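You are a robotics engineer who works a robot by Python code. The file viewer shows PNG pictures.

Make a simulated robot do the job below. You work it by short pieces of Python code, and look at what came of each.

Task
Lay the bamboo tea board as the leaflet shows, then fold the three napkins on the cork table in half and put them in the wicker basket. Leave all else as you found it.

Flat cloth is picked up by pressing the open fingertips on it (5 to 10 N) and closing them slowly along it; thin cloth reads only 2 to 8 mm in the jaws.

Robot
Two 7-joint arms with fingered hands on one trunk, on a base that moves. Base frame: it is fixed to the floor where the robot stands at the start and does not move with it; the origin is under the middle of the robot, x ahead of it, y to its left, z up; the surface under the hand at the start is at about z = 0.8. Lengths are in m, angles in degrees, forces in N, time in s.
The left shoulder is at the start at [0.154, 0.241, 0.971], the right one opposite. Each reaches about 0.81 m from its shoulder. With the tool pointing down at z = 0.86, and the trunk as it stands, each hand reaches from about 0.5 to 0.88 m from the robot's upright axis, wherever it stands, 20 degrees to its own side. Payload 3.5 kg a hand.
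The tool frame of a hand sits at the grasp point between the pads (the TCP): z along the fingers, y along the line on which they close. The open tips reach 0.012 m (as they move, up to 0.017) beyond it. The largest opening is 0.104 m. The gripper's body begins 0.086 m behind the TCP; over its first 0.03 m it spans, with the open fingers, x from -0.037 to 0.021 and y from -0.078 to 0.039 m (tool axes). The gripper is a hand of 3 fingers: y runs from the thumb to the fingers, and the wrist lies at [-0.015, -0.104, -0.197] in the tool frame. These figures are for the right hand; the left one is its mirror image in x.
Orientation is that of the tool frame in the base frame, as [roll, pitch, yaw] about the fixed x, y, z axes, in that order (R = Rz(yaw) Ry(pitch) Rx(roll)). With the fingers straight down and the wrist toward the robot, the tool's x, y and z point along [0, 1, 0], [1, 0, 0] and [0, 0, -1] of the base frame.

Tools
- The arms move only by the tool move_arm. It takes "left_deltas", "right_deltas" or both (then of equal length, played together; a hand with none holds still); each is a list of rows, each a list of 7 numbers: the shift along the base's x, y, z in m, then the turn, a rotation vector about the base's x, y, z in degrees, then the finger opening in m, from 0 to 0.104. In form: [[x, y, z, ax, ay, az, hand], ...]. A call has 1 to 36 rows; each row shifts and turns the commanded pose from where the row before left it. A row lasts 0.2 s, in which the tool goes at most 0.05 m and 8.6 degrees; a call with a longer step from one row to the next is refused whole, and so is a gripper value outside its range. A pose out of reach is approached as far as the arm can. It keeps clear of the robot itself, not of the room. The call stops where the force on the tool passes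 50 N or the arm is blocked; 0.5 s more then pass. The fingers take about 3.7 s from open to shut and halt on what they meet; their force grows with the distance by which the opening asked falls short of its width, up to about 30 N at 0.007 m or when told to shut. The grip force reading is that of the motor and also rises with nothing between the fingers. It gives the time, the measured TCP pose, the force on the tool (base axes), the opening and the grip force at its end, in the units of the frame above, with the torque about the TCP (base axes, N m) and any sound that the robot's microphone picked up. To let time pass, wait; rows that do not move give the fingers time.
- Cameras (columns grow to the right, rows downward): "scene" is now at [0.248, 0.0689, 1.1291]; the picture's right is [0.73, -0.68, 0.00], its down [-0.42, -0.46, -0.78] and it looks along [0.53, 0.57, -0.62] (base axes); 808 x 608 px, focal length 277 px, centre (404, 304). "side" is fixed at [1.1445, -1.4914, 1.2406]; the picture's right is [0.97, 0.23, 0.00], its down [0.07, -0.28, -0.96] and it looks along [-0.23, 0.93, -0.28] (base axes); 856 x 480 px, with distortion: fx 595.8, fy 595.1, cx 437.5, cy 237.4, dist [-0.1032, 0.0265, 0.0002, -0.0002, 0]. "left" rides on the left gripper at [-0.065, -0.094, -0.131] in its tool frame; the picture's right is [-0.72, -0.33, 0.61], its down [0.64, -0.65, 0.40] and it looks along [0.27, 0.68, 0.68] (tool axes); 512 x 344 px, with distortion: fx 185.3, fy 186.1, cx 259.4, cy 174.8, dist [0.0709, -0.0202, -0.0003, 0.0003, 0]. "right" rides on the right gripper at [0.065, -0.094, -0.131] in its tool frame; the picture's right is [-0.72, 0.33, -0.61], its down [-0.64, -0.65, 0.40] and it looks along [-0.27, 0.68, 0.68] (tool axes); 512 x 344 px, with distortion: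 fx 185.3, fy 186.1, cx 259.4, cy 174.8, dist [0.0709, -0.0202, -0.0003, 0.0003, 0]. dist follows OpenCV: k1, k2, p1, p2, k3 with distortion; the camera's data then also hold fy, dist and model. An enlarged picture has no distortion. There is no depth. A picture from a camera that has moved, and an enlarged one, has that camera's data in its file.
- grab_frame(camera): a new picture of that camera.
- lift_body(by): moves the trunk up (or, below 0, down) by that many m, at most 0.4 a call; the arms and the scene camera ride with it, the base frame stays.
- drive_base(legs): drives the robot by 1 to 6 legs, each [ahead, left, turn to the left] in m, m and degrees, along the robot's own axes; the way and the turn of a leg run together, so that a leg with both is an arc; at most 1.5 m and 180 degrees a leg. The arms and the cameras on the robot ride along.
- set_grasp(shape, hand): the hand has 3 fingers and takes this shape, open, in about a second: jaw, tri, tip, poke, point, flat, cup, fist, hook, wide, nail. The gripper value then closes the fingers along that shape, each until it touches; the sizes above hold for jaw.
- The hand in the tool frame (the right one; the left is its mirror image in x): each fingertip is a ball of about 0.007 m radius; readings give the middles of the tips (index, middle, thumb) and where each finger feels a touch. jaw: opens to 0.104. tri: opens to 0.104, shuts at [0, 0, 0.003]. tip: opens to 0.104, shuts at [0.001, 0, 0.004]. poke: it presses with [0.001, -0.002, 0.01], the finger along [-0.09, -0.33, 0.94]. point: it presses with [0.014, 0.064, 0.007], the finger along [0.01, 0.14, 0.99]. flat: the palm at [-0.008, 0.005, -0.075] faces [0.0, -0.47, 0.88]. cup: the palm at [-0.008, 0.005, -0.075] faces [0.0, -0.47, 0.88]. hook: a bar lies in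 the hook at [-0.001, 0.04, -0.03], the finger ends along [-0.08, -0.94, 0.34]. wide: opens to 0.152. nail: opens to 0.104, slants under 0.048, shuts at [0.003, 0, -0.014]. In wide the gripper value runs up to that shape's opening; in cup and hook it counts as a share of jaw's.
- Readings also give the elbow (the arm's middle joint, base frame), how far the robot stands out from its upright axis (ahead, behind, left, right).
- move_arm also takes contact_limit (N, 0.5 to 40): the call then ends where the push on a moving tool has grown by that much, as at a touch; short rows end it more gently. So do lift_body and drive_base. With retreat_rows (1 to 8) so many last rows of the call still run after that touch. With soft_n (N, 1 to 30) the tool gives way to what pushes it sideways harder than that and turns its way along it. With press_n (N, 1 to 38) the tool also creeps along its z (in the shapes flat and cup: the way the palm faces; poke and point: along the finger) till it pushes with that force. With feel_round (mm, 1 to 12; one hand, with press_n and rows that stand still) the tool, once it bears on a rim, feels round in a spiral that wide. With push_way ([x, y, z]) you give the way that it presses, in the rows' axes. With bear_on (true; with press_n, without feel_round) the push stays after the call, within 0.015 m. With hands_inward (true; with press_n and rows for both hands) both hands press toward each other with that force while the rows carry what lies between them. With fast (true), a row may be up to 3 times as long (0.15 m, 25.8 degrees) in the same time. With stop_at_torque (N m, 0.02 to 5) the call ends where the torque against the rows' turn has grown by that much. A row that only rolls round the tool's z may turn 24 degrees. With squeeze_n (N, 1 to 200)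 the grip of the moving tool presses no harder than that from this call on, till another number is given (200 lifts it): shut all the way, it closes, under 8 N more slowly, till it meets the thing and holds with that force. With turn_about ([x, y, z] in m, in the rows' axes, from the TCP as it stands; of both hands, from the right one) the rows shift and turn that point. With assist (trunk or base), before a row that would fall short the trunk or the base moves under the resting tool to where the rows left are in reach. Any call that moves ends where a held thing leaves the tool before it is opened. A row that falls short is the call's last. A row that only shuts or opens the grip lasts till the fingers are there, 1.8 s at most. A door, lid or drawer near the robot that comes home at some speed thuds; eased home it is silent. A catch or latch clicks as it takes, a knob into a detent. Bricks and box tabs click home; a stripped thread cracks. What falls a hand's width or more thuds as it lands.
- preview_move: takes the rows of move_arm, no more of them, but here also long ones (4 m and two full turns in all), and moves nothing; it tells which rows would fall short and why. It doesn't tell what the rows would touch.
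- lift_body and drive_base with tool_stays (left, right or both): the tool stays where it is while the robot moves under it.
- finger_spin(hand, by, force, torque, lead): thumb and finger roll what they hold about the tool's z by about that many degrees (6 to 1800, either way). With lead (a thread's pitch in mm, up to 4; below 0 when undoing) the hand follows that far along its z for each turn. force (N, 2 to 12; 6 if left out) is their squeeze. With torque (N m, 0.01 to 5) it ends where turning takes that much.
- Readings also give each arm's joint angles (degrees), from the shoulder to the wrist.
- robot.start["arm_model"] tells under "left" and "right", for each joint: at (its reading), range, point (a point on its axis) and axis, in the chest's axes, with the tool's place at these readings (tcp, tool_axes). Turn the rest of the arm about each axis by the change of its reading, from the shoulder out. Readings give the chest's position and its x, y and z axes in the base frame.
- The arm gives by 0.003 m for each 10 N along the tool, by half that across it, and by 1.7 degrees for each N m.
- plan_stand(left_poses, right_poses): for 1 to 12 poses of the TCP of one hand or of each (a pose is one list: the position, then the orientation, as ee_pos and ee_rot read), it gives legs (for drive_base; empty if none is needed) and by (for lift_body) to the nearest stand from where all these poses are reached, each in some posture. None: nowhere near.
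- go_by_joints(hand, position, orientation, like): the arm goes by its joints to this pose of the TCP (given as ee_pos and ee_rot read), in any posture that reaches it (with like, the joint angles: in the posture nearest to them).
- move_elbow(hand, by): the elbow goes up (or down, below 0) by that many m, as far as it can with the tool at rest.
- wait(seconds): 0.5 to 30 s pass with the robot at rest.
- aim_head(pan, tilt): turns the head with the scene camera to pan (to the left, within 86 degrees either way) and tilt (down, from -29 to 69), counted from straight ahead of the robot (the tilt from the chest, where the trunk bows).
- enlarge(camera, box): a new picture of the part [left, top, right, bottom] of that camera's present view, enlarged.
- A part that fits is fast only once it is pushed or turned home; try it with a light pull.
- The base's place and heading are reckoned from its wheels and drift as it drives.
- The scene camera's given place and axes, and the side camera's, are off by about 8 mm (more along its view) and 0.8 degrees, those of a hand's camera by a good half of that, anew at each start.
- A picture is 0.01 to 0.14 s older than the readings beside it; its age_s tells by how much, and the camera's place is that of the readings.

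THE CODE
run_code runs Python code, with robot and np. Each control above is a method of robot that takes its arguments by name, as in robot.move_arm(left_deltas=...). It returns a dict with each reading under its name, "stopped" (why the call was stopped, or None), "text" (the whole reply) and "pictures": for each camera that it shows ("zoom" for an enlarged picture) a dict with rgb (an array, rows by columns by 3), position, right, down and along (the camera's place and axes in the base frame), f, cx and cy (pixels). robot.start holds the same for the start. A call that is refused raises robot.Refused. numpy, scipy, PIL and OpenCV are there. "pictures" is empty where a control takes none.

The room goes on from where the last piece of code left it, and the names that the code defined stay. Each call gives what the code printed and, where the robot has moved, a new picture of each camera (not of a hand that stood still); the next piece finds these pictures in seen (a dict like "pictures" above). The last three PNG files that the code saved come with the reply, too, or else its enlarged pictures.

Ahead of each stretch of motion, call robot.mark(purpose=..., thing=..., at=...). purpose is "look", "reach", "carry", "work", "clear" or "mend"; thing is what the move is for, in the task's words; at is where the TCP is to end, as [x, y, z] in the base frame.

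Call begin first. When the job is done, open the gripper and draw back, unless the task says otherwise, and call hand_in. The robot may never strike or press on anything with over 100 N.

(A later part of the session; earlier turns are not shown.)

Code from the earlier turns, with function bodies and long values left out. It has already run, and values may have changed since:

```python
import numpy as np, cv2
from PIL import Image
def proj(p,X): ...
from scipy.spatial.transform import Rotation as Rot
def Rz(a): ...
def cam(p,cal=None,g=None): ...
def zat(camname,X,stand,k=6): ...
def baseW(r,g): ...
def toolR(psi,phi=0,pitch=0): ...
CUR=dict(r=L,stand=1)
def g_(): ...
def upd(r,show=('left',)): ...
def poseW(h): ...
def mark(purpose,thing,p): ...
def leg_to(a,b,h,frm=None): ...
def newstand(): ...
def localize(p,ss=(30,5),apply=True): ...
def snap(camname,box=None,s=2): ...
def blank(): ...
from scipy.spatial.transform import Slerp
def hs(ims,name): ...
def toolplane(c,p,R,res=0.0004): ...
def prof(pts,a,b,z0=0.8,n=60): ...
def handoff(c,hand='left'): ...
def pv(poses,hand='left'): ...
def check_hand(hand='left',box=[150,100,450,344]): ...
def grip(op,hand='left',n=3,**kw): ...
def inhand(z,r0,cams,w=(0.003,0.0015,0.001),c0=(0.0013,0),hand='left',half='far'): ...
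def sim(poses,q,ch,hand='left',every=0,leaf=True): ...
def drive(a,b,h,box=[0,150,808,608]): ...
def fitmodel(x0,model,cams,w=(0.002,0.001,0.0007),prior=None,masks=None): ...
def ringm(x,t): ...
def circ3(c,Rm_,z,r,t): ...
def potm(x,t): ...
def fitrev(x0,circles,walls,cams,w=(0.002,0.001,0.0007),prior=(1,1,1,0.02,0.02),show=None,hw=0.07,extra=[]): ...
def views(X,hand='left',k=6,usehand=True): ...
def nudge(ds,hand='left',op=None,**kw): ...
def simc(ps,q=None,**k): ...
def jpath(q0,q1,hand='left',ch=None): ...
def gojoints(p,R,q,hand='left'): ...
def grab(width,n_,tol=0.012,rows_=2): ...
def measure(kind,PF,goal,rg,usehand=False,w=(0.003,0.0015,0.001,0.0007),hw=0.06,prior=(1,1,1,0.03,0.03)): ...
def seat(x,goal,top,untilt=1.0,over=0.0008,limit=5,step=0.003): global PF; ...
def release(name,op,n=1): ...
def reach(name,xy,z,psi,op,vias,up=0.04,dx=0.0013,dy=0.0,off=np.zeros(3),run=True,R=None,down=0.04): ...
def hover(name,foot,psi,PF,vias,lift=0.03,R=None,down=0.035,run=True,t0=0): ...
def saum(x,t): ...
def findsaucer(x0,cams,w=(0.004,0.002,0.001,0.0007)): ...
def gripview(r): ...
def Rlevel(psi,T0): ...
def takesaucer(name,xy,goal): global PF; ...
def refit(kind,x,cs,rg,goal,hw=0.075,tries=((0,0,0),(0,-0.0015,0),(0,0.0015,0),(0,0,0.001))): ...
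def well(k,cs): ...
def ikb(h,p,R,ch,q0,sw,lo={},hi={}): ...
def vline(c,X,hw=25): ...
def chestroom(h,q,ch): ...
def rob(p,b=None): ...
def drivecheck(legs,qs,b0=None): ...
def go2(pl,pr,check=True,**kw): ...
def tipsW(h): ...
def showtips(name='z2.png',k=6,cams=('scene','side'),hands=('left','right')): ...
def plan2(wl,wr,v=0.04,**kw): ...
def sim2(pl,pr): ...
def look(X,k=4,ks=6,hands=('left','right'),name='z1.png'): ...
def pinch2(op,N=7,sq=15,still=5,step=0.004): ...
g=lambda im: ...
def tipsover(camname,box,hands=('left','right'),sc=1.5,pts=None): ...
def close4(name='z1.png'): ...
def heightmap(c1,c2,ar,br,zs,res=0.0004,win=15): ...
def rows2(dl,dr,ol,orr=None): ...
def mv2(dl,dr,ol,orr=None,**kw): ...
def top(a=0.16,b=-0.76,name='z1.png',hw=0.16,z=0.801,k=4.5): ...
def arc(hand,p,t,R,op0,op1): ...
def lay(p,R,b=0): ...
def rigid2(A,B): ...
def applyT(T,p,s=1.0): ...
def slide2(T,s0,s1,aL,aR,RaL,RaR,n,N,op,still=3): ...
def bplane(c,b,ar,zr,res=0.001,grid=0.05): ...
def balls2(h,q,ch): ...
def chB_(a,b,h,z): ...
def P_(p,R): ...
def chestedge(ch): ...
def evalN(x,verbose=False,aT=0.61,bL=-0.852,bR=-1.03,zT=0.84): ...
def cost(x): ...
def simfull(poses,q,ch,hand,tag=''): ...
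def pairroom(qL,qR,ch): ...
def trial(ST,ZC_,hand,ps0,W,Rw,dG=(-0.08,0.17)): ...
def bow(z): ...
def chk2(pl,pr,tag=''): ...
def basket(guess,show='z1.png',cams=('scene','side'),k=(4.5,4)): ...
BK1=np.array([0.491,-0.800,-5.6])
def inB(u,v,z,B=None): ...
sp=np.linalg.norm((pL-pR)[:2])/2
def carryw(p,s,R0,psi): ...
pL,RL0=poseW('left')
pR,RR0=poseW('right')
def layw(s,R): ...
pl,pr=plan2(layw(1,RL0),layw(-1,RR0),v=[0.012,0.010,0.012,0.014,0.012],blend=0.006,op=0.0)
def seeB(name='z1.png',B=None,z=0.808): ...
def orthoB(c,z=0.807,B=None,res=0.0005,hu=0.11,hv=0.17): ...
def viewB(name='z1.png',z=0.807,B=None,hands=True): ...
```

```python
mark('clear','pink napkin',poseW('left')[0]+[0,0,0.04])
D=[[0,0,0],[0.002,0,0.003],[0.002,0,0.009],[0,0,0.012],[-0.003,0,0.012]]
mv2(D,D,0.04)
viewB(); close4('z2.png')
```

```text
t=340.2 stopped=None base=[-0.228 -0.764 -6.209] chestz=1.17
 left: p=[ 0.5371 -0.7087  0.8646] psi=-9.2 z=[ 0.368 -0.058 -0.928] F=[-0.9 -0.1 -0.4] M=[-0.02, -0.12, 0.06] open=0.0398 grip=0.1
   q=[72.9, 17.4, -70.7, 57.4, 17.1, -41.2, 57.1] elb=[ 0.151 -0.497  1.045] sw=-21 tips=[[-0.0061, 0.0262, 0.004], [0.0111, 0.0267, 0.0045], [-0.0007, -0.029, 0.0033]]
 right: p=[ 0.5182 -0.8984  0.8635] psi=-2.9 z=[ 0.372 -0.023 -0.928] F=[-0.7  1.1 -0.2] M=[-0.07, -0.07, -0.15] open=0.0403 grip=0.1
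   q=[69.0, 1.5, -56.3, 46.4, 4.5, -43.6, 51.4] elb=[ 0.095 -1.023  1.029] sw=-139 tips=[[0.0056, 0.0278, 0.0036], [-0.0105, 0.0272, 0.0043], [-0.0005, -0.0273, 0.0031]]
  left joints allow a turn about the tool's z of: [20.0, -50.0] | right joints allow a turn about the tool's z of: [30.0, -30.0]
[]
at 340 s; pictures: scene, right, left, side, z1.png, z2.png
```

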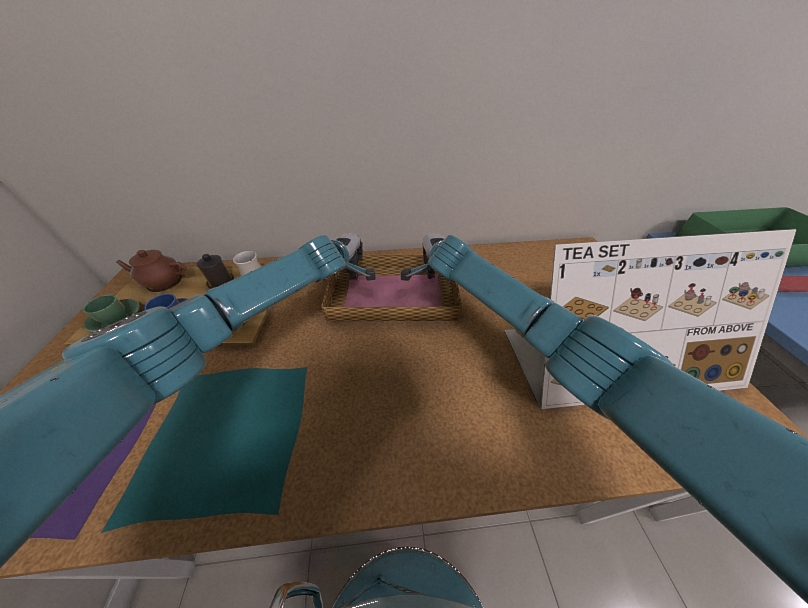

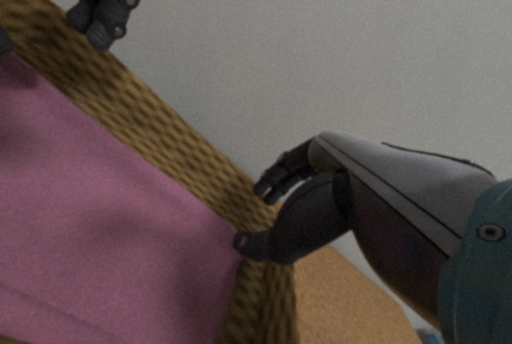

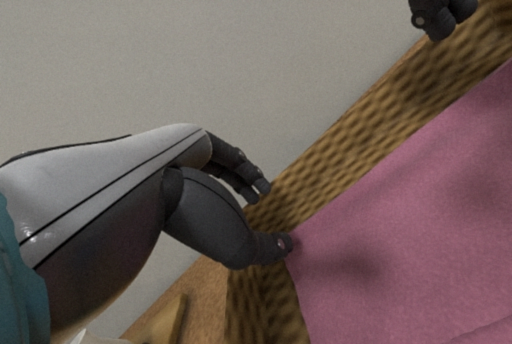

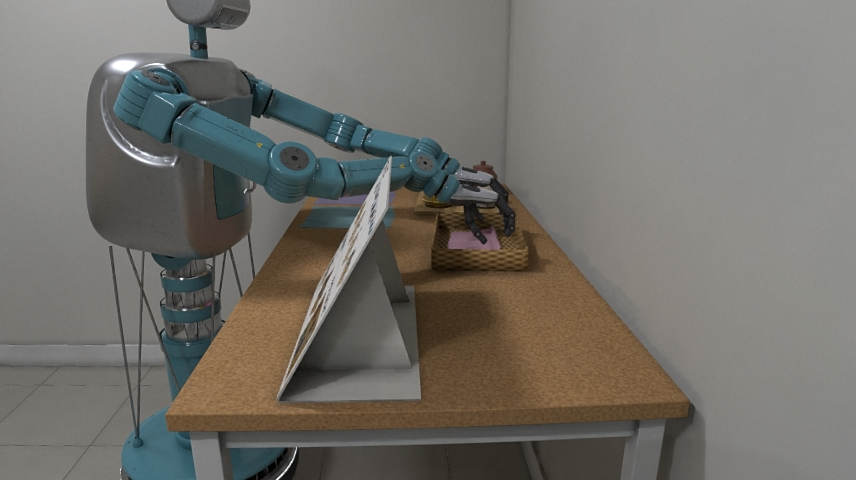

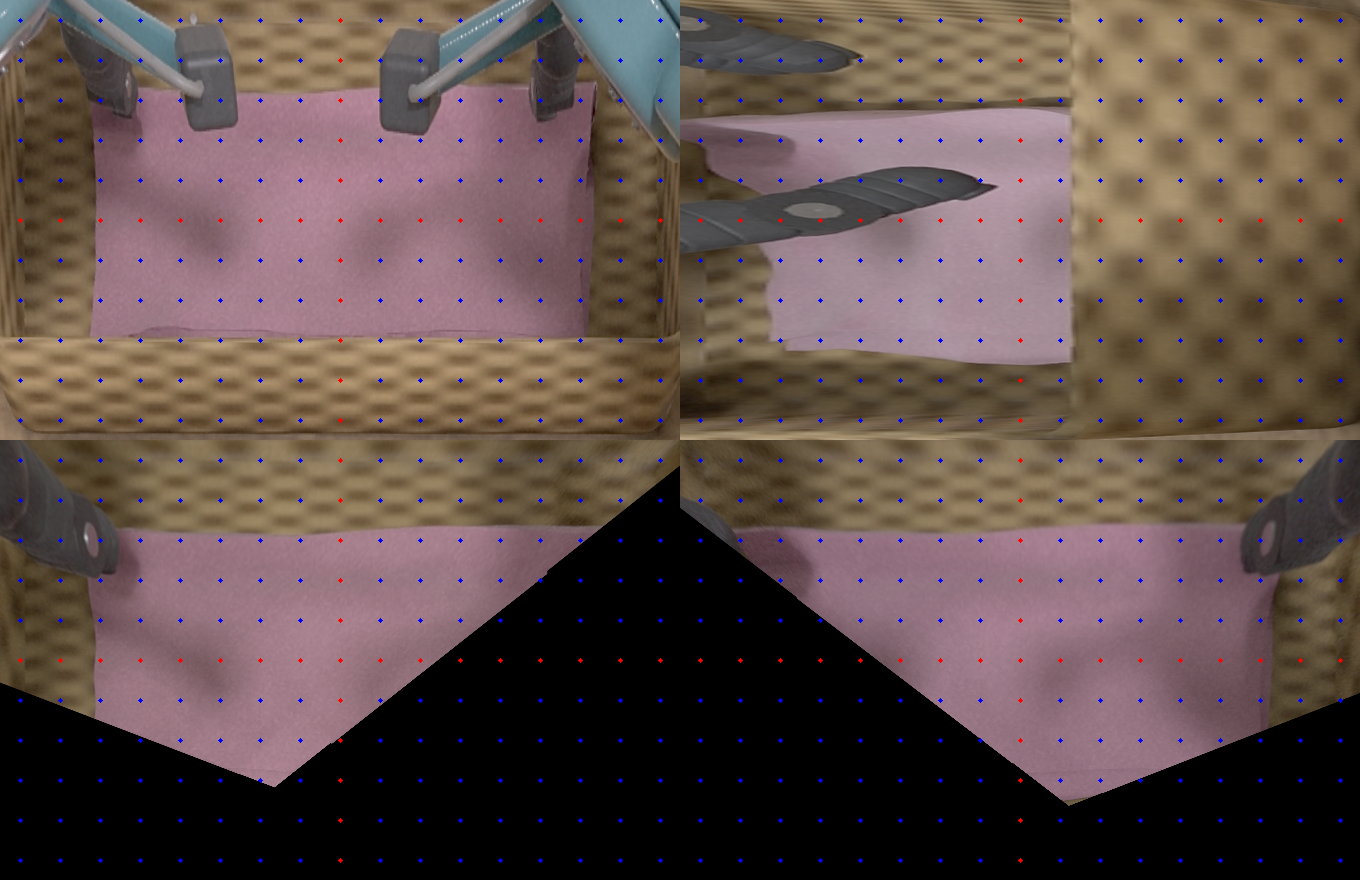

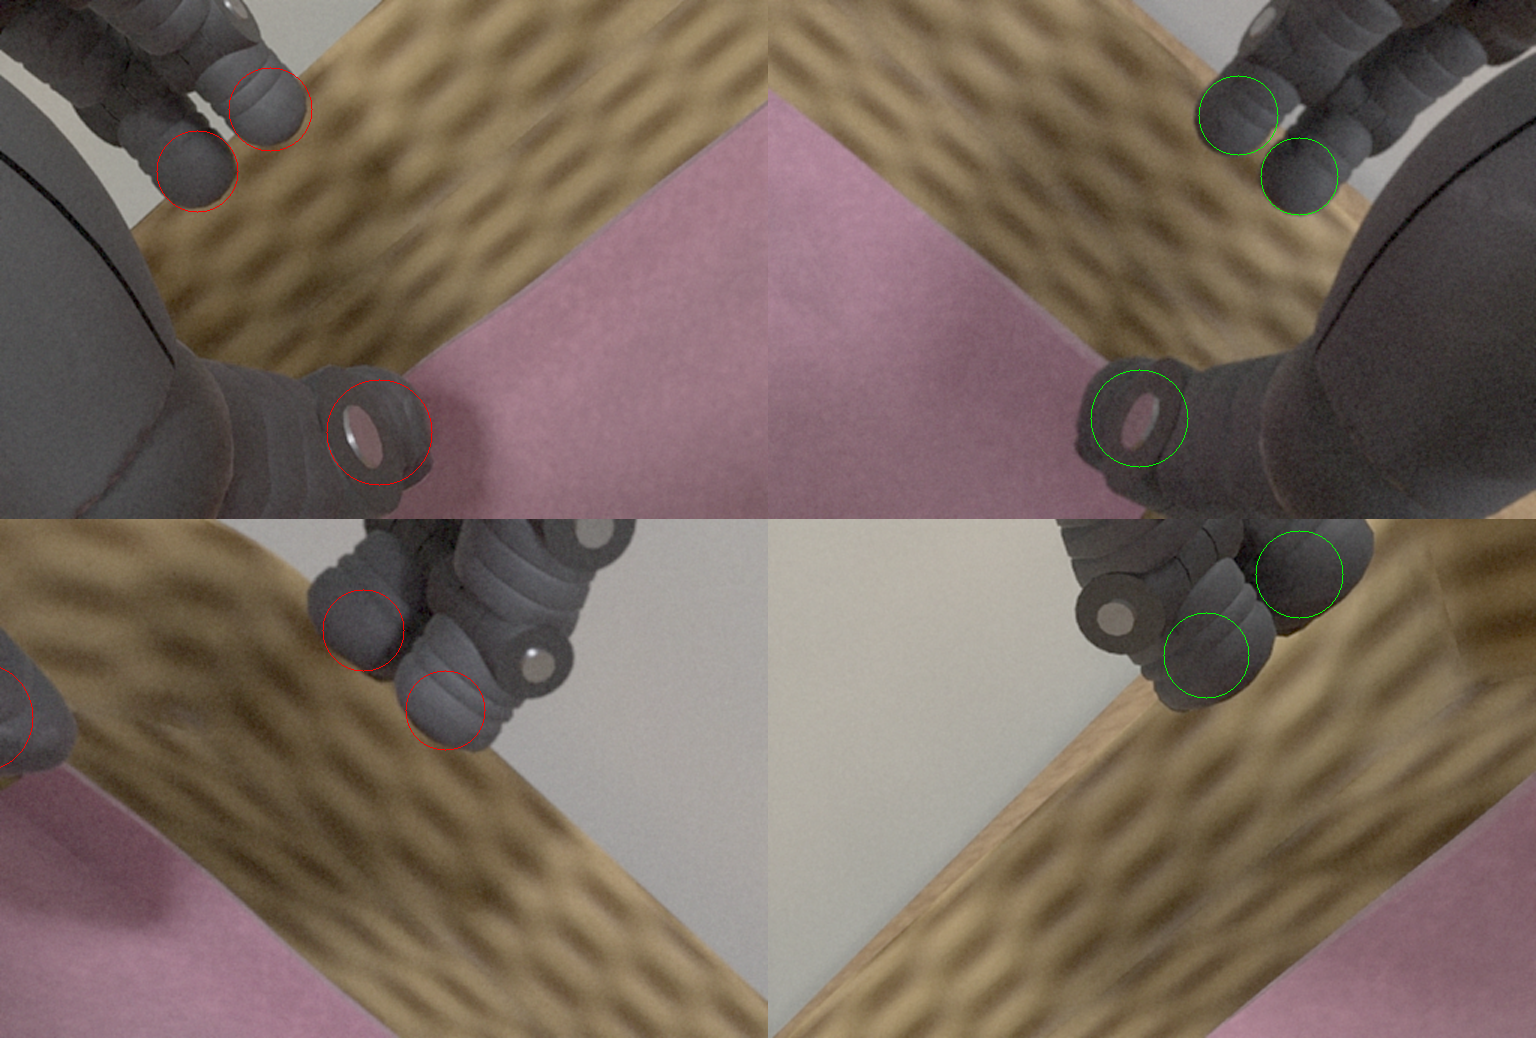

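```python
def ready(z=0.895,x=0.492,op=0.042,run=True):
    b=baseW(CUR['r'],g_()); W={}
    for h,s in (('left',1),('right',-1)):
        p,R=poseW(h); t=rob([x,0.095*s,z]); Rt=toolR(b[2]-3*s)
        W[h]=[(p+[-0.03,0,0.035],None),((p+t)/2*[1,1,0]+[0,0,0.905],Slerp([0,1],Rot.from_matrix([R,Rt]))(0.5).as_matrix()),(t,Rt)]
    pl,pr=plan2(W['left'],W['right'],v=[0.025,0.035,0.035],blend=0.02,op=op); chk2(pl,pr)
    return pl,pr
pl,pr=ready(); mark('clear','pink napkin',pl[-1][0]); go2(pl,pr)
def drive2(a,b,h,**kw):
    lg=leg_to(a,b,h); r=robot.drive_base(legs=[lg],**kw); newstand(); CUR['r']=r; print(lg,r['stopped'])
    H=snap('scene',[0,100,808,608],2); localize(H); blank(); return upd(r,('left','right'))
cs=viewB('z2.png',hands=False)
mark('reach','teal napkin',np.array([0.157,-0.381,0.895])); drive2(-0.335,-0.476,0)
top(a=0.16,b=-0.476,k=3.8);
```

```text
left q [ 68.  32. -71. 119.  32. -93.  72.] sw -23 err 0.0 leaf 0.266 chest 0.051 max b -0.358 elb z 1.037 q4 [ 60. 119.] q6 93
 right q [  53.   26.  -53.  120.   22. -101.   57.] sw -139 err 0.0 leaf 0.05 chest 0.019 max b -0.804 elb z 0.975 q4 [ 49. 120.] q6 101
  rows 11 between the arms 0.026
t=342.8 stopped=None base=[-0.228 -0.764 -6.209] chestz=1.1693
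 left: p=[ 0.2707 -0.7226  0.895 ] psi=-9.0 z=[-0.003  0.001 -1.   ] F=[-0.2 -0.1 -0.6] M=[0.01, -0.05, 0.01] open=0.0412 grip=0.0
   q=[68.1, 32.0, -70.3, 119.5, 32.1, -93.8, 71.4] elb=[ 0.126 -0.422  1.035] sw=-23 tips=[[-0.0065, 0.0278, 0.0043], [0.0109, 0.0274, 0.0041], [-0.0007, -0.029, 0.0033]]
 right: p=[ 0.2506 -0.9119  0.8951] psi=-3.2 z=[ 0.     0.007 -1.   ] F=[ 0.3  0.2 -0.1] M=[-0.01, 0.04, -0.01] open=0.0417 grip=0.0
   q=[52.6, 25.7, -52.3, 120.1, 22.3, -100.6, 56.8] elb=[ 0.019 -1.142  0.974] sw=-139 tips=[[0.0059, 0.0286, 0.0034], [-0.0106, 0.0278, 0.0036], [0.0005, -0.0291, 0.003]]
  left joints allow a turn about the tool's z of: [230.0, -100.0] | right joints allow a turn about the tool's z of: [20.0, -230.0]
[-0.1225, 0.282, 6.21] None
localize n 115 inl 103 med 0.21 span [0.625 1.425] base [-0.336  -0.4784 -0.0321] change [ 0.0007 -0.0005  0.2772]
t=345.1 stopped=None base=[-0.336 -0.478 -0.032] chestz=1.1693
 left: p=[ 0.1553 -0.3846  0.8951] psi=-2.8 z=[-0.003  0.    -1.   ] F=[-0.4  0.2  0.4] M=[-0.04, -0.03, 0.0] open=0.0412 grip=0.1
   q=[68.2, 32.0, -70.3, 119.4, 32.2, -93.7, 71.3] elb=[-0.021 -0.101  1.036] sw=-23 tips=[[-0.0065, 0.0278, 0.0043], [0.0109, 0.0274, 0.0041], [-0.0007, -0.029, 0.0033]]
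 right: p=[ 0.1559 -0.5744  0.8952] psi=3.1 z=[-0.002  0.005 -1.   ] F=[-0.4  0.2 -0.1] M=[0.0, -0.06, -0.01] open=0.0417 grip=0.1
   q=[52.6, 25.6, -52.3, 119.9, 22.3, -100.6, 56.7] elb=[-0.049 -0.828  0.974] sw=-139 tips=[[0.0059, 0.0286, 0.0034], [-0.0106, 0.0278, 0.0036], [0.0005, -0.0291, 0.003]]
at 345 s; pictures: scene, right, left, side, z2.png, z0.png, z1.png
```

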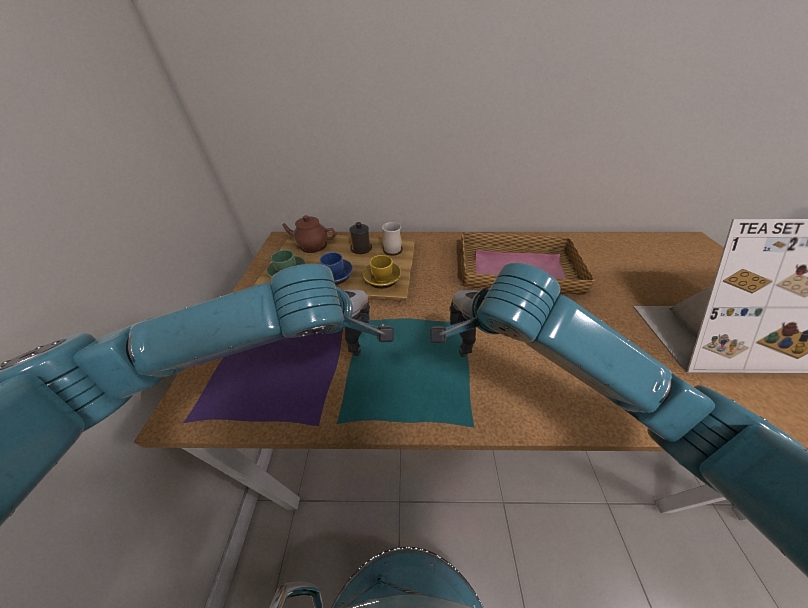

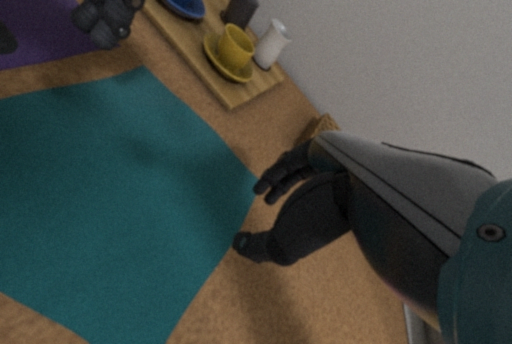

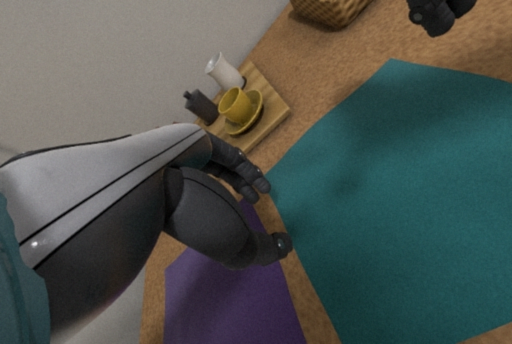

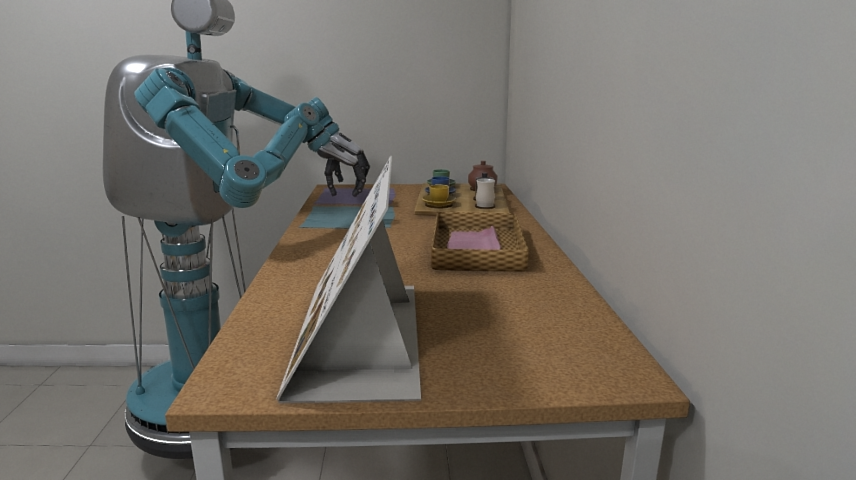

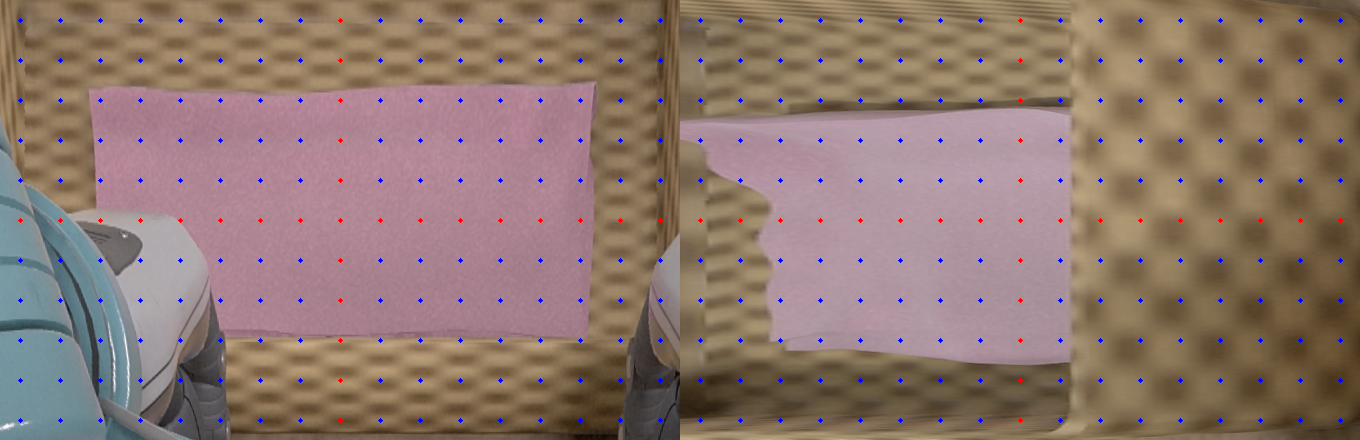

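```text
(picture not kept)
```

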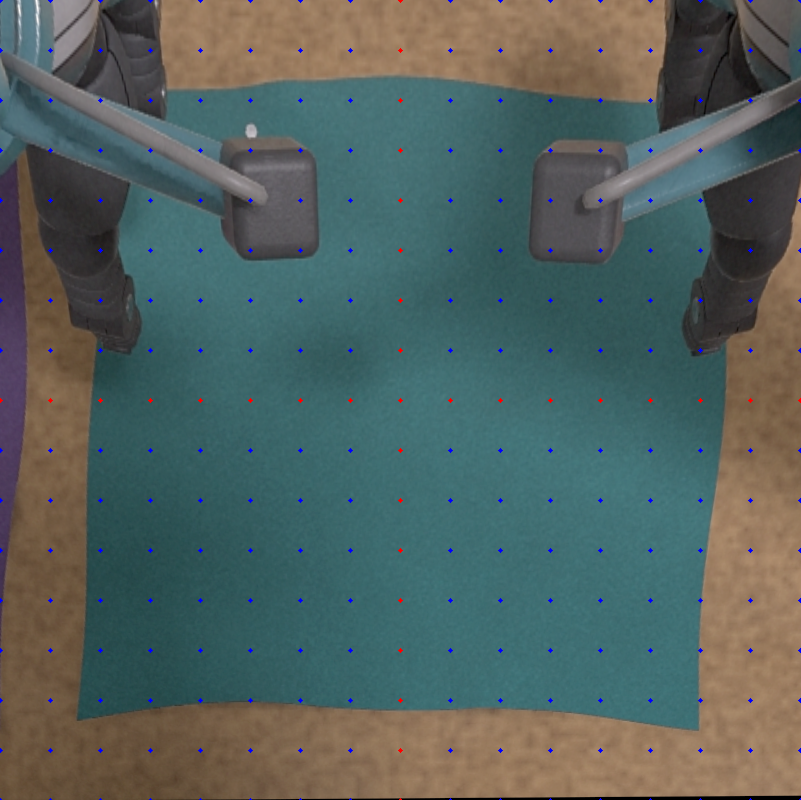

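```python
OP=0.042; RLp=toolR(-3); RRp=toolR(3)
tl=np.array([0.1598,-0.382,0.8155]); tr=np.array([0.1572,-0.575,0.8155])
pl,pr=plan2([(tl+[0,0,0.03],RLp),(tl,RLp)],[(tr+[0,0,0.03],RRp),(tr,RRp)],v=[0.025,0.012],blend=0.012,op=OP)
mark('reach','teal napkin',tl); go2(pl,pr)
mark('work','teal napkin',tl-[0,0,0.004])
D=[[0,0,0]]*7
mv2(D,D,[OP]*4+[0.0]*3,press_n=8,squeeze_n=12)
r=robot.wait(seconds=0.5); upd(r,('left','right'))
close4('z2.png'); top(a=0.16,b=-0.476,k=3.8);
```

```text
t=346.7 stopped=None base=[-0.336 -0.478 -0.032] chestz=1.1693
 left: p=[ 0.1597 -0.3817  0.8152] psi=-2.8 z=[-0.005  0.    -1.   ] F=[-0.6  0.1 -0.4] M=[-0.03, -0.12, 0.01] open=0.0412 grip=0.0
   q=[60.1, 32.1, -74.6, 112.2, 22.6, -83.3, 71.4] elb=[-0.043 -0.1    1.002] sw=-23 tips=[[-0.0065, 0.0278, 0.0043], [0.0109, 0.0274, 0.0041], [-0.0007, -0.029, 0.0033]]
 right: p=[ 0.157  -0.5752  0.8153] psi=3.1 z=[-0.002  0.005 -1.   ] F=[ 0.3 -0.2  0.6] M=[-0.01, 0.06, 0.03] open=0.0417 grip=0.1
   q=[44.7, 26.9, -56.4, 113.3, 14.4, -88.1, 57.3] elb=[-0.081 -0.834  0.948] sw=-139 tips=[[0.0059, 0.0286, 0.0034], [-0.0106, 0.0278, 0.0036], [0.0005, -0.0291, 0.003]]
  left joints allow a turn about the tool's z of: [220.0, -110.0] | right joints allow a turn about the tool's z of: [40.0, -220.0]
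t=351.6 stopped=None base=[-0.336 -0.478 -0.032] chestz=1.1695
 left: p=[ 0.1607 -0.3824  0.8115] psi=-2.8 z=[ 0.003 -0.004 -1.   ] F=[-0.1  0.3  8.2] M=[-0.08, -0.14, 0.0] open=0.0034 grip=12.0
   q=[59.5, 32.0, -74.6, 111.7, 21.6, -82.4, 71.5] elb=[-0.046 -0.101  0.999] sw=-23 tips=[[-0.0058, 0.015, 0.0034], [0.0107, 0.01, 0.0031], [-0.0016, 0.0029, 0.0018]]
 right: p=[ 0.1576 -0.5739  0.8114] psi=3.1 z=[ 0.005  0.004 -1.   ] F=[1.4 0.4 8.6] M=[0.02, -0.05, -0.03] open=0.0053 grip=11.9
   q=[44.2, 26.6, -56.7, 112.7, 13.4, -87.3, 57.4] elb=[-0.082 -0.833  0.946] sw=-139 tips=[[0.0067, 0.0084, 0.003], [-0.0112, 0.003, 0.0032], [0.0016, -0.0065, 0.0019]]
  left joints allow a turn about the tool's z of: [210.0, -110.0] | right joints allow a turn about the tool's z of: [60.0, -220.0]
['left_mean force: [-1.32, 0.23, 7.28]', 'right_mean force: [1.08, 0.44, 7.18]']
t=352.1 stopped=None base=[-0.336 -0.478 -0.032] chestz=1.1694
 left: p=[ 0.1605 -0.3823  0.8115] psi=-2.8 z=[ 0.005 -0.004 -1.   ] F=[0.3 0.  7.9] M=[-0.03, -0.18, 0.01] open=0.0034 grip=11.5
   q=[59.4, 32.0, -74.6, 111.8, 21.4, -82.3, 71.5] elb=[-0.046 -0.101  0.999] sw=-23 tips=[[-0.0058, 0.015, 0.0034], [0.0107, 0.01, 0.0031], [-0.0016, 0.0029, 0.0018]]
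 right: p=[ 0.1575 -0.5738  0.8114] psi=3.1 z=[ 0.005  0.004 -1.   ] F=[1.6 1.1 8.5] M=[0.03, -0.07, -0.03] open=0.0053 grip=12.4
   q=[44.2, 26.6, -56.6, 112.7, 13.4, -87.2, 57.4] elb=[-0.082 -0.833  0.946] sw=-139 tips=[[0.0067, 0.0084, 0.003], [-0.0112, 0.003, 0.0032], [0.0016, -0.0065, 0.0019]]
at 352 s; pictures: scene, right, left, side, z2.png, z1.png
```

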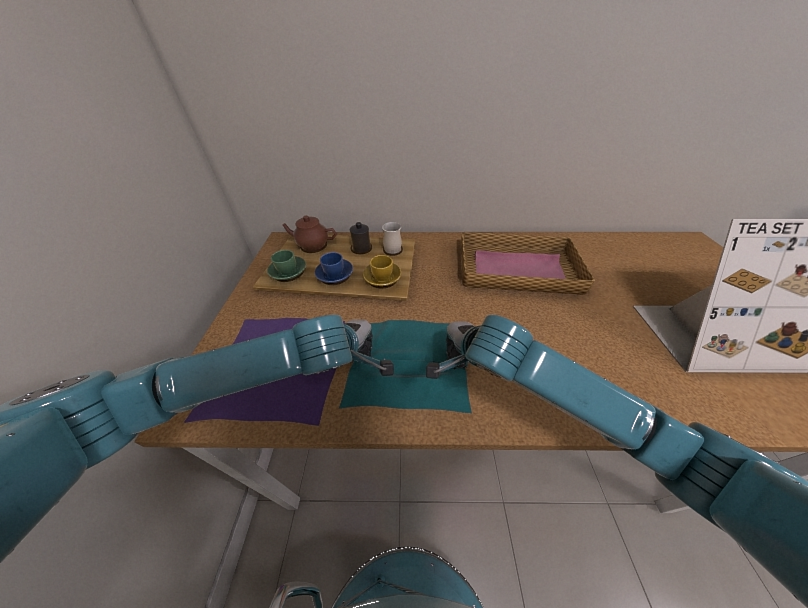

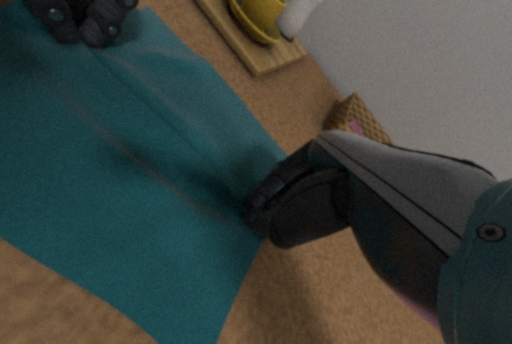

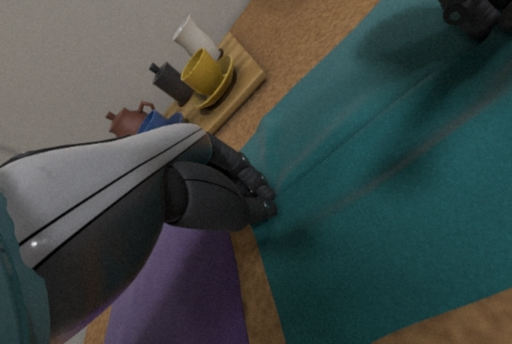

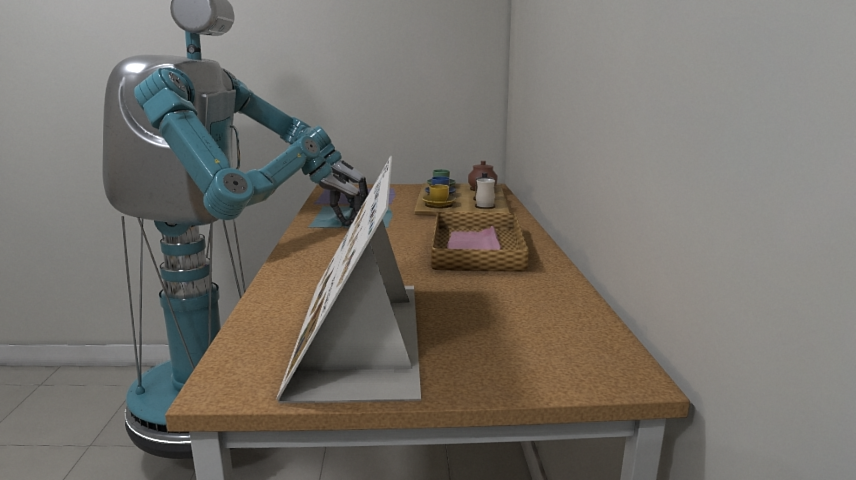

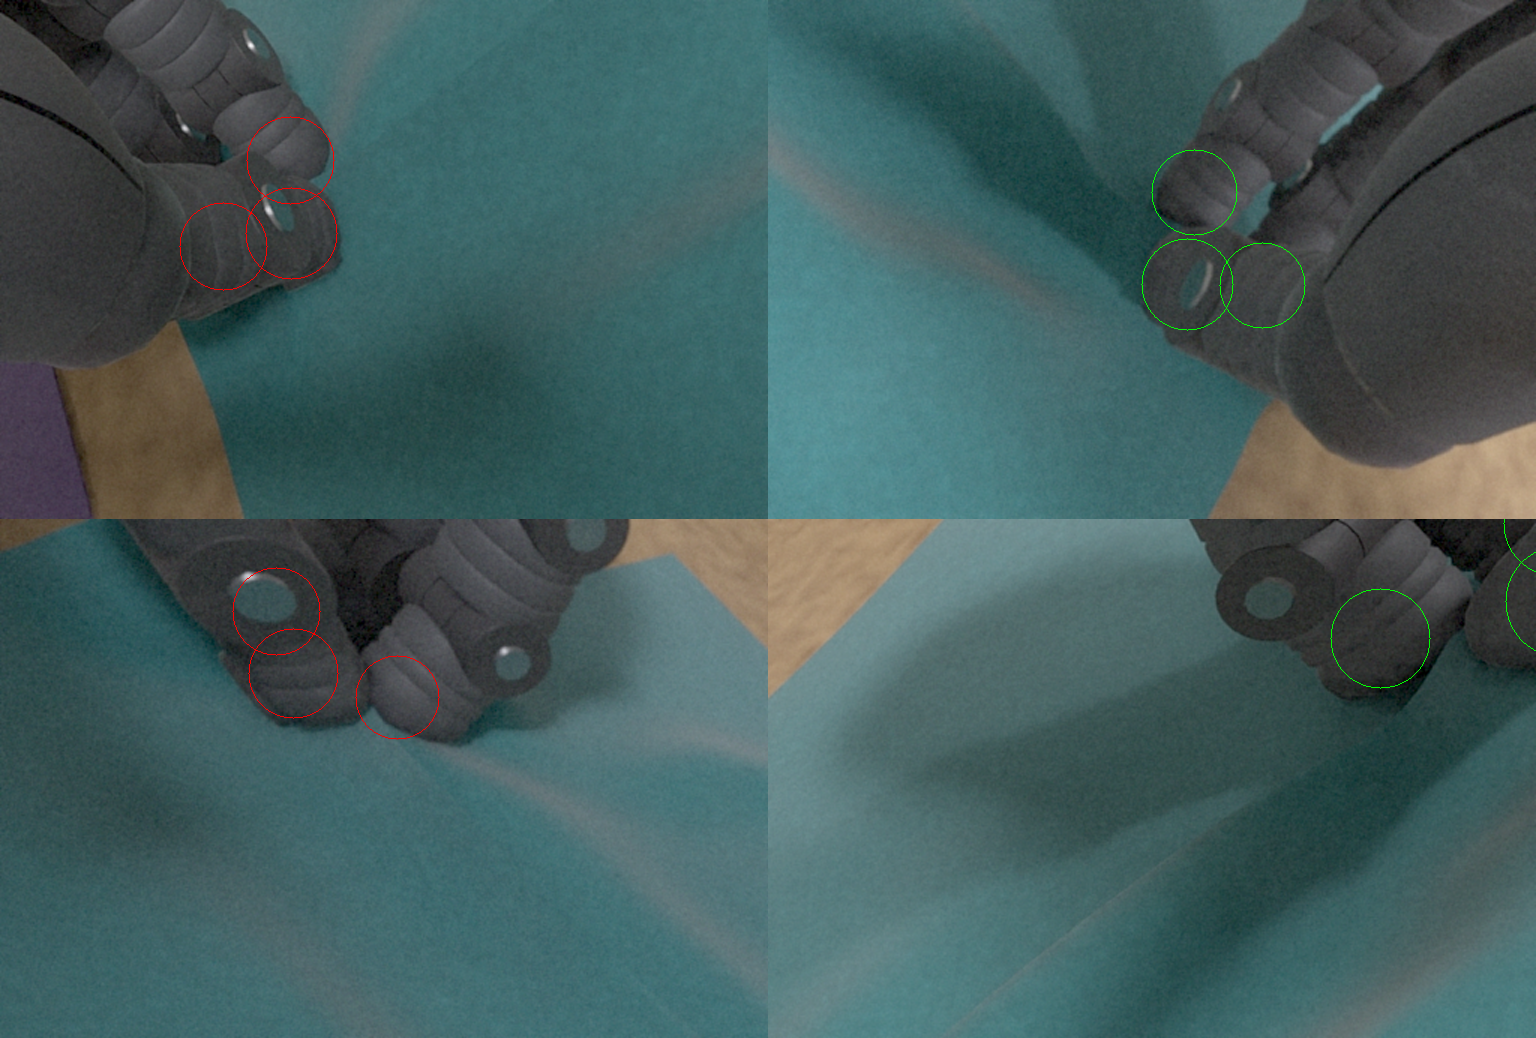

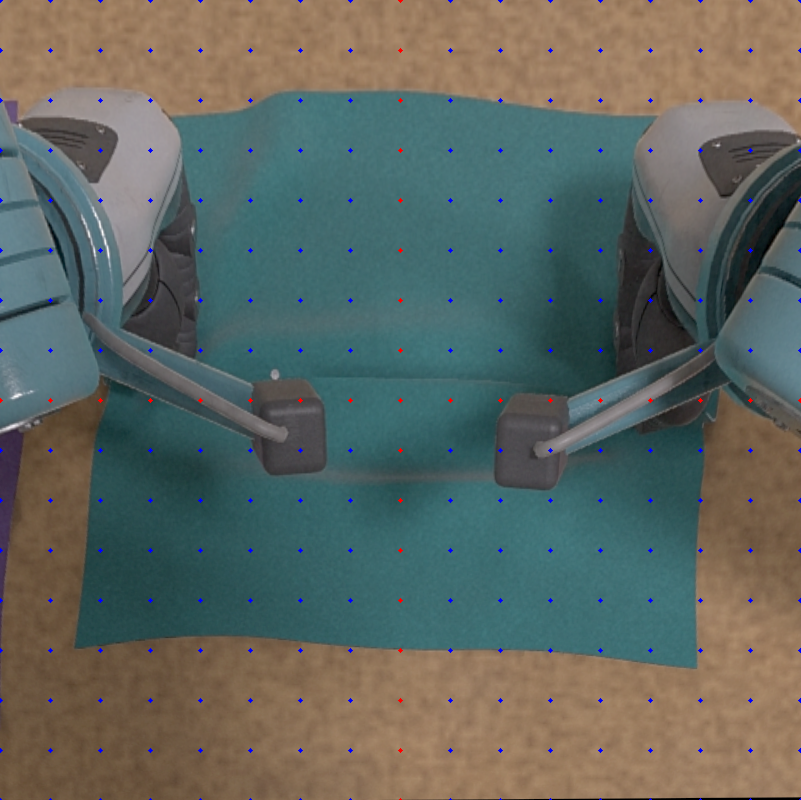

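```python
mark('work','teal napkin',poseW('left')[0]+[0,0,0.13])
D=[[0,0,z] for z in (0.003,0.005,0.007,0.008,0.008,0.005)]
mv2(D,D,0.0)
close4('z2.png'); look(np.array([0.16,-0.478,0.83]),hands=None);
```

```text
t=354.0 stopped=None base=[-0.336 -0.478 -0.032] chestz=1.1693
 left: p=[ 0.1596 -0.382   0.8436] psi=-2.8 z=[-0.003  0.    -1.   ] F=[-0.4 -0.4 -1.2] M=[0.03, -0.11, 0.03] open=0.0034 grip=11.7
   q=[62.0, 32.1, -72.0, 115.0, 25.4, -87.2, 70.4] elb=[-0.038 -0.1    1.01 ] sw=-24 tips=[[-0.0058, 0.015, 0.0034], [0.0107, 0.01, 0.0031], [-0.0007, 0.0029, 0.0013]]
 right: p=[ 0.1567 -0.575   0.8429] psi=3.1 z=[-0.002 -0.    -1.   ] F=[-0.2  0.1 -0.2] M=[0.01, -0.04, -0.01] open=0.0045 grip=12.8
   q=[46.7, 26.2, -54.5, 116.0, 16.4, -92.9, 56.3] elb=[-0.072 -0.831  0.954] sw=-138 tips=[[0.0061, 0.0067, 0.0032], [-0.0112, 0.003, 0.0032], [0.0005, -0.0044, 0.0009]]
  left joints allow a turn about the tool's z of: [220.0, -110.0] | right joints allow a turn about the tool's z of: [30.0, -220.0]
[]
at 354 s; pictures: scene, right, left, side, z2.png, z1.png
```

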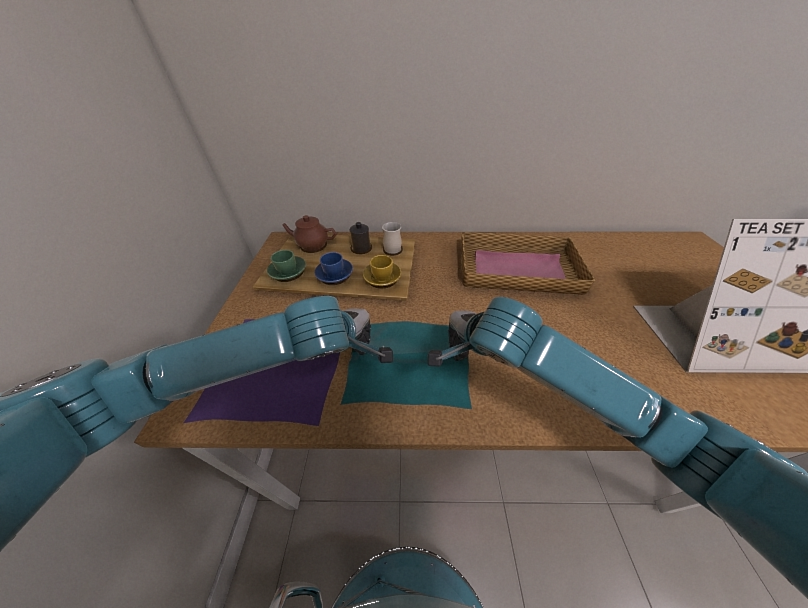

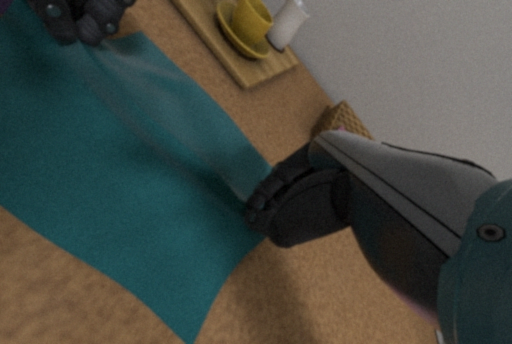

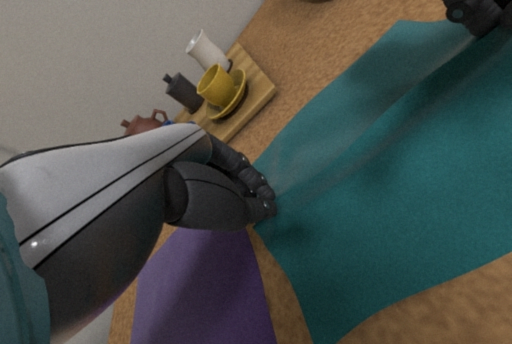

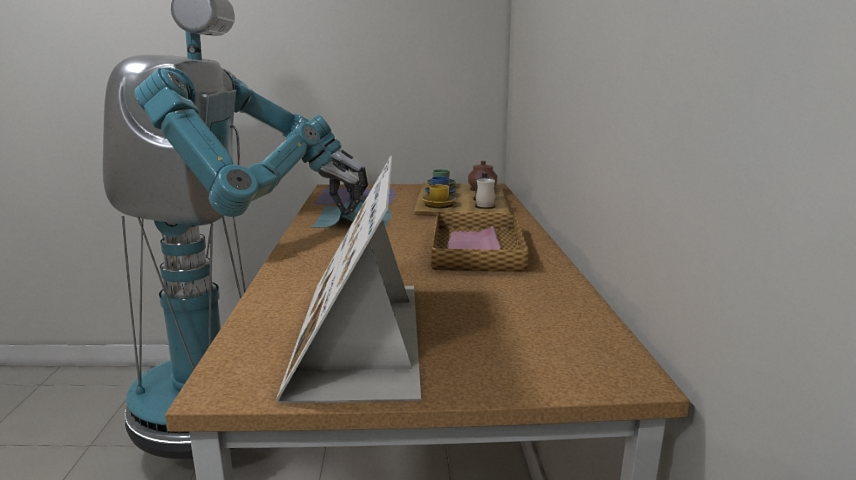

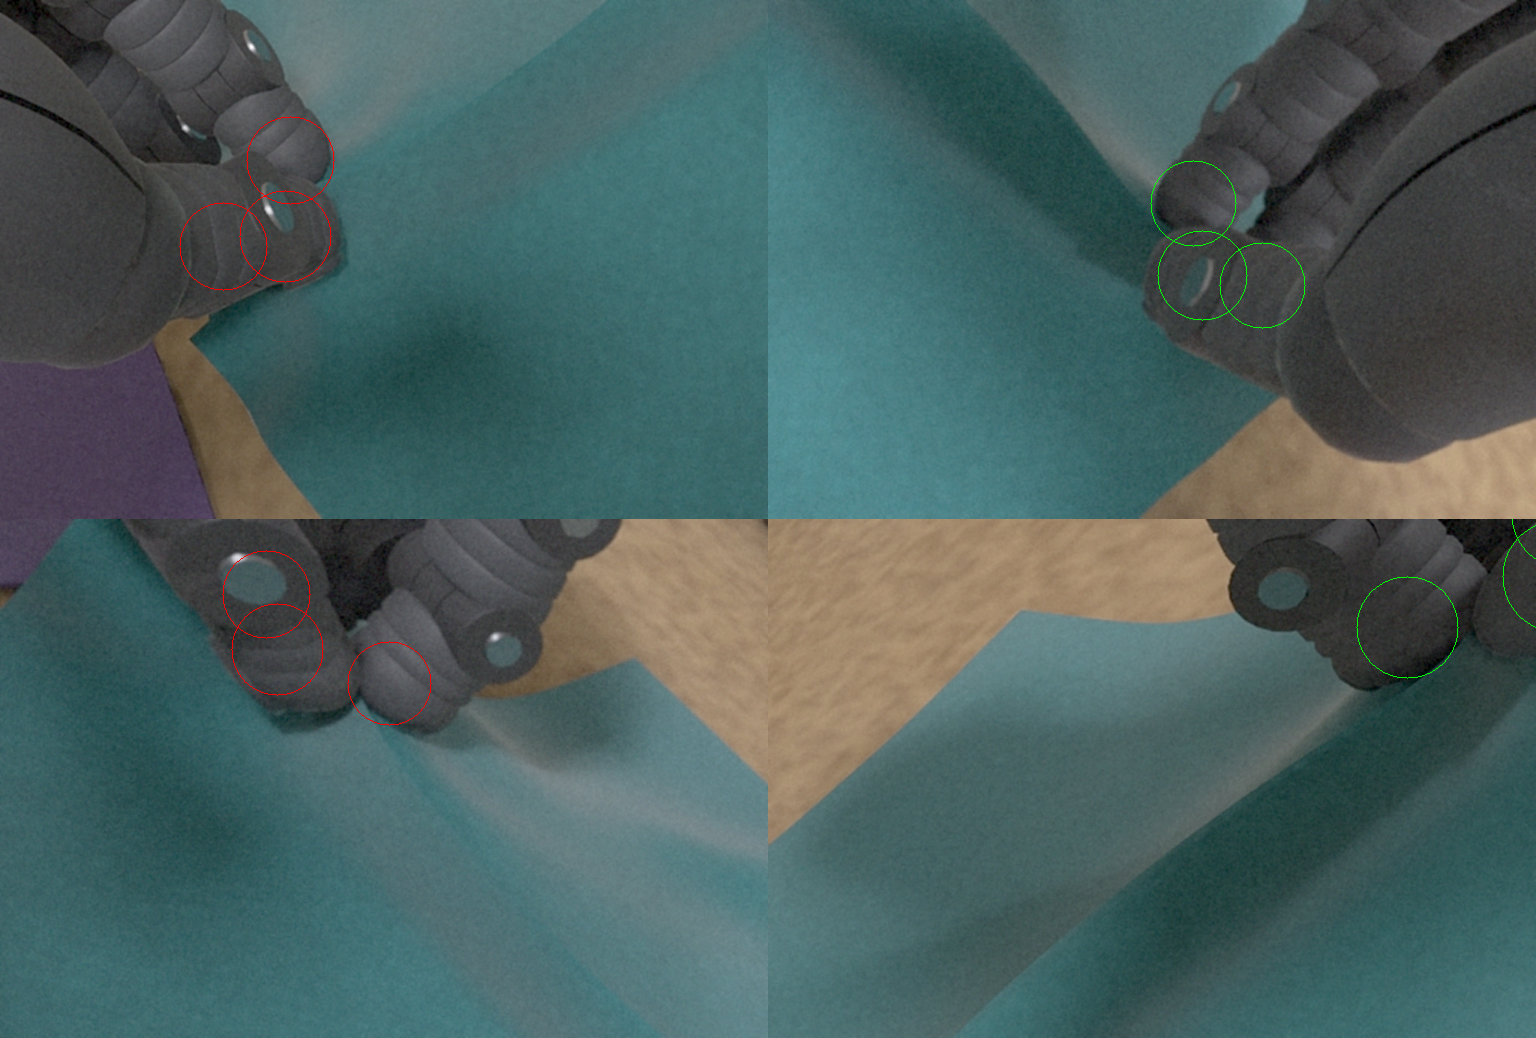

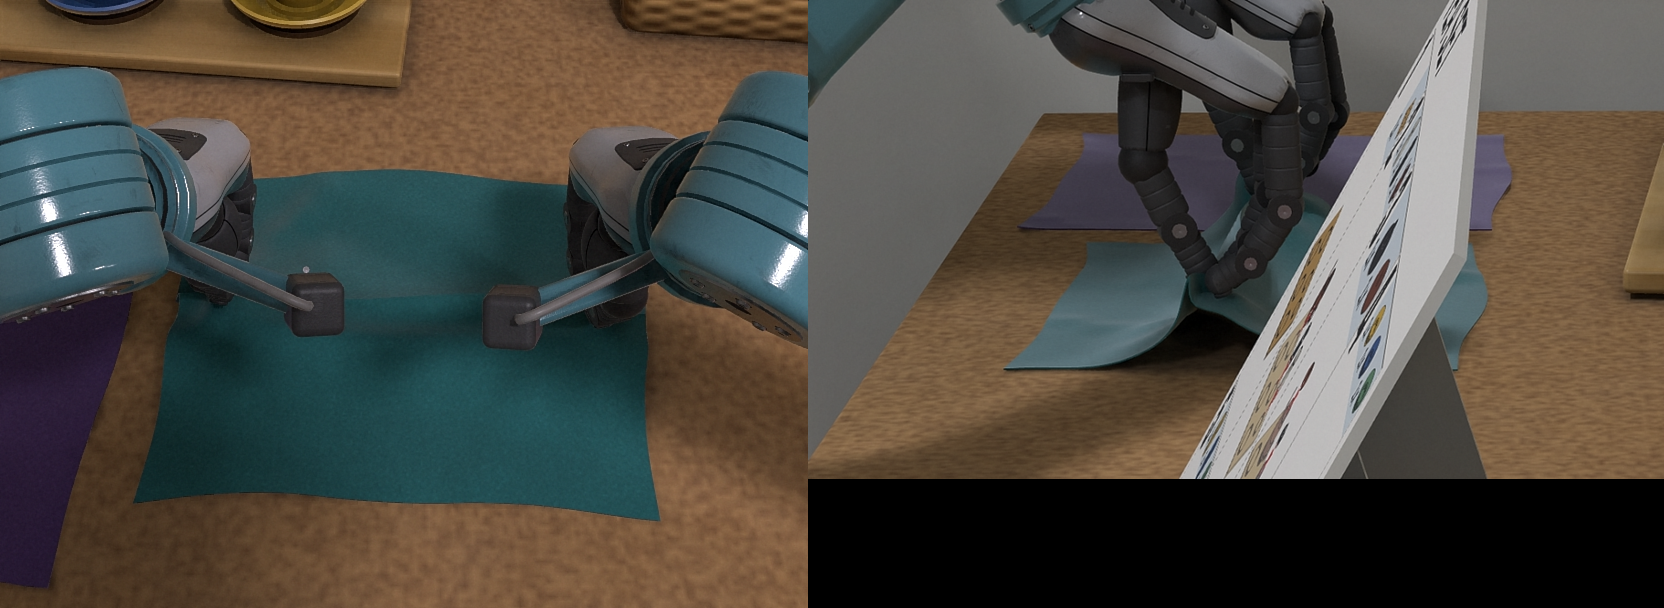

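```python
pL,_=poseW('left'); pR,_=poseW('right')
pl,pr=plan2([(pL+[0,0,0.10],toolR(-3,0,10))],[(pR+[0,0,0.10],toolR(3,0,10))],v=0.016,blend=0.01,op=0.0); chk2(pl,pr); go2(pl,pr)
cS,cD=look(np.array([0.16,-0.478,0.875]),hands=None,ks=6)
HL=snap('left',[230,0,512,300],3); HR=snap('right',[0,0,282,300],3); cL=cam(HL); cR=cam(HR)
hs([g(HL['rgb']),g(HR['rgb'])],'z2.png')
```

```text
left q [ 69.  33. -68. 127.  25. -97.  72.] sw -24 err 0.0 leaf 0.607 chest 0.077 max b -0.033 elb z 1.011 q4 [116. 127.] q6 97
 right q [  54.   26.  -52.  128.   15. -104.   57.] sw -139 err 0.0 leaf 0.271 chest 0.062 max b -0.493 elb z 0.955 q4 [117. 128.] q6 104
  rows 8 between the arms 0.029
t=355.9 stopped=None base=[-0.336 -0.478 -0.032] chestz=1.1694
 left: p=[ 0.1599 -0.3818  0.9428] psi=-3.2 z=[ 0.175 -0.004 -0.984] F=[-0.2  0.3 -1.1] M=[-0.05, -0.13, -0.01] open=0.0034 grip=11.7
   q=[69.3, 33.1, -68.4, 127.1, 24.9, -97.3, 72.2] elb=[-0.022 -0.095  1.043] sw=-23 tips=[[-0.0058, 0.015, 0.0034], [0.0107, 0.01, 0.0031], [-0.0007, 0.0029, 0.0013]]
 right: p=[ 0.1568 -0.5748  0.9429] psi=3.0 z=[ 0.177  0.011 -0.984] F=[-0.4  0.5 -0.8] M=[-0.01, -0.09, -0.06] open=0.0042 grip=11.9
   q=[53.8, 26.1, -52.0, 128.2, 15.4, -103.2, 57.4] elb=[-0.046 -0.831  0.979] sw=-139 tips=[[0.0061, 0.0067, 0.0032], [-0.0112, 0.003, 0.0032], [0.0005, -0.0044, 0.0009]]
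  left joints allow a turn about the tool's z of: [240.0, -90.0] | right joints allow a turn about the tool's z of: [20.0, -240.0]
at 357 s; pictures: scene, right, left, side, z1.png, z2.png
```

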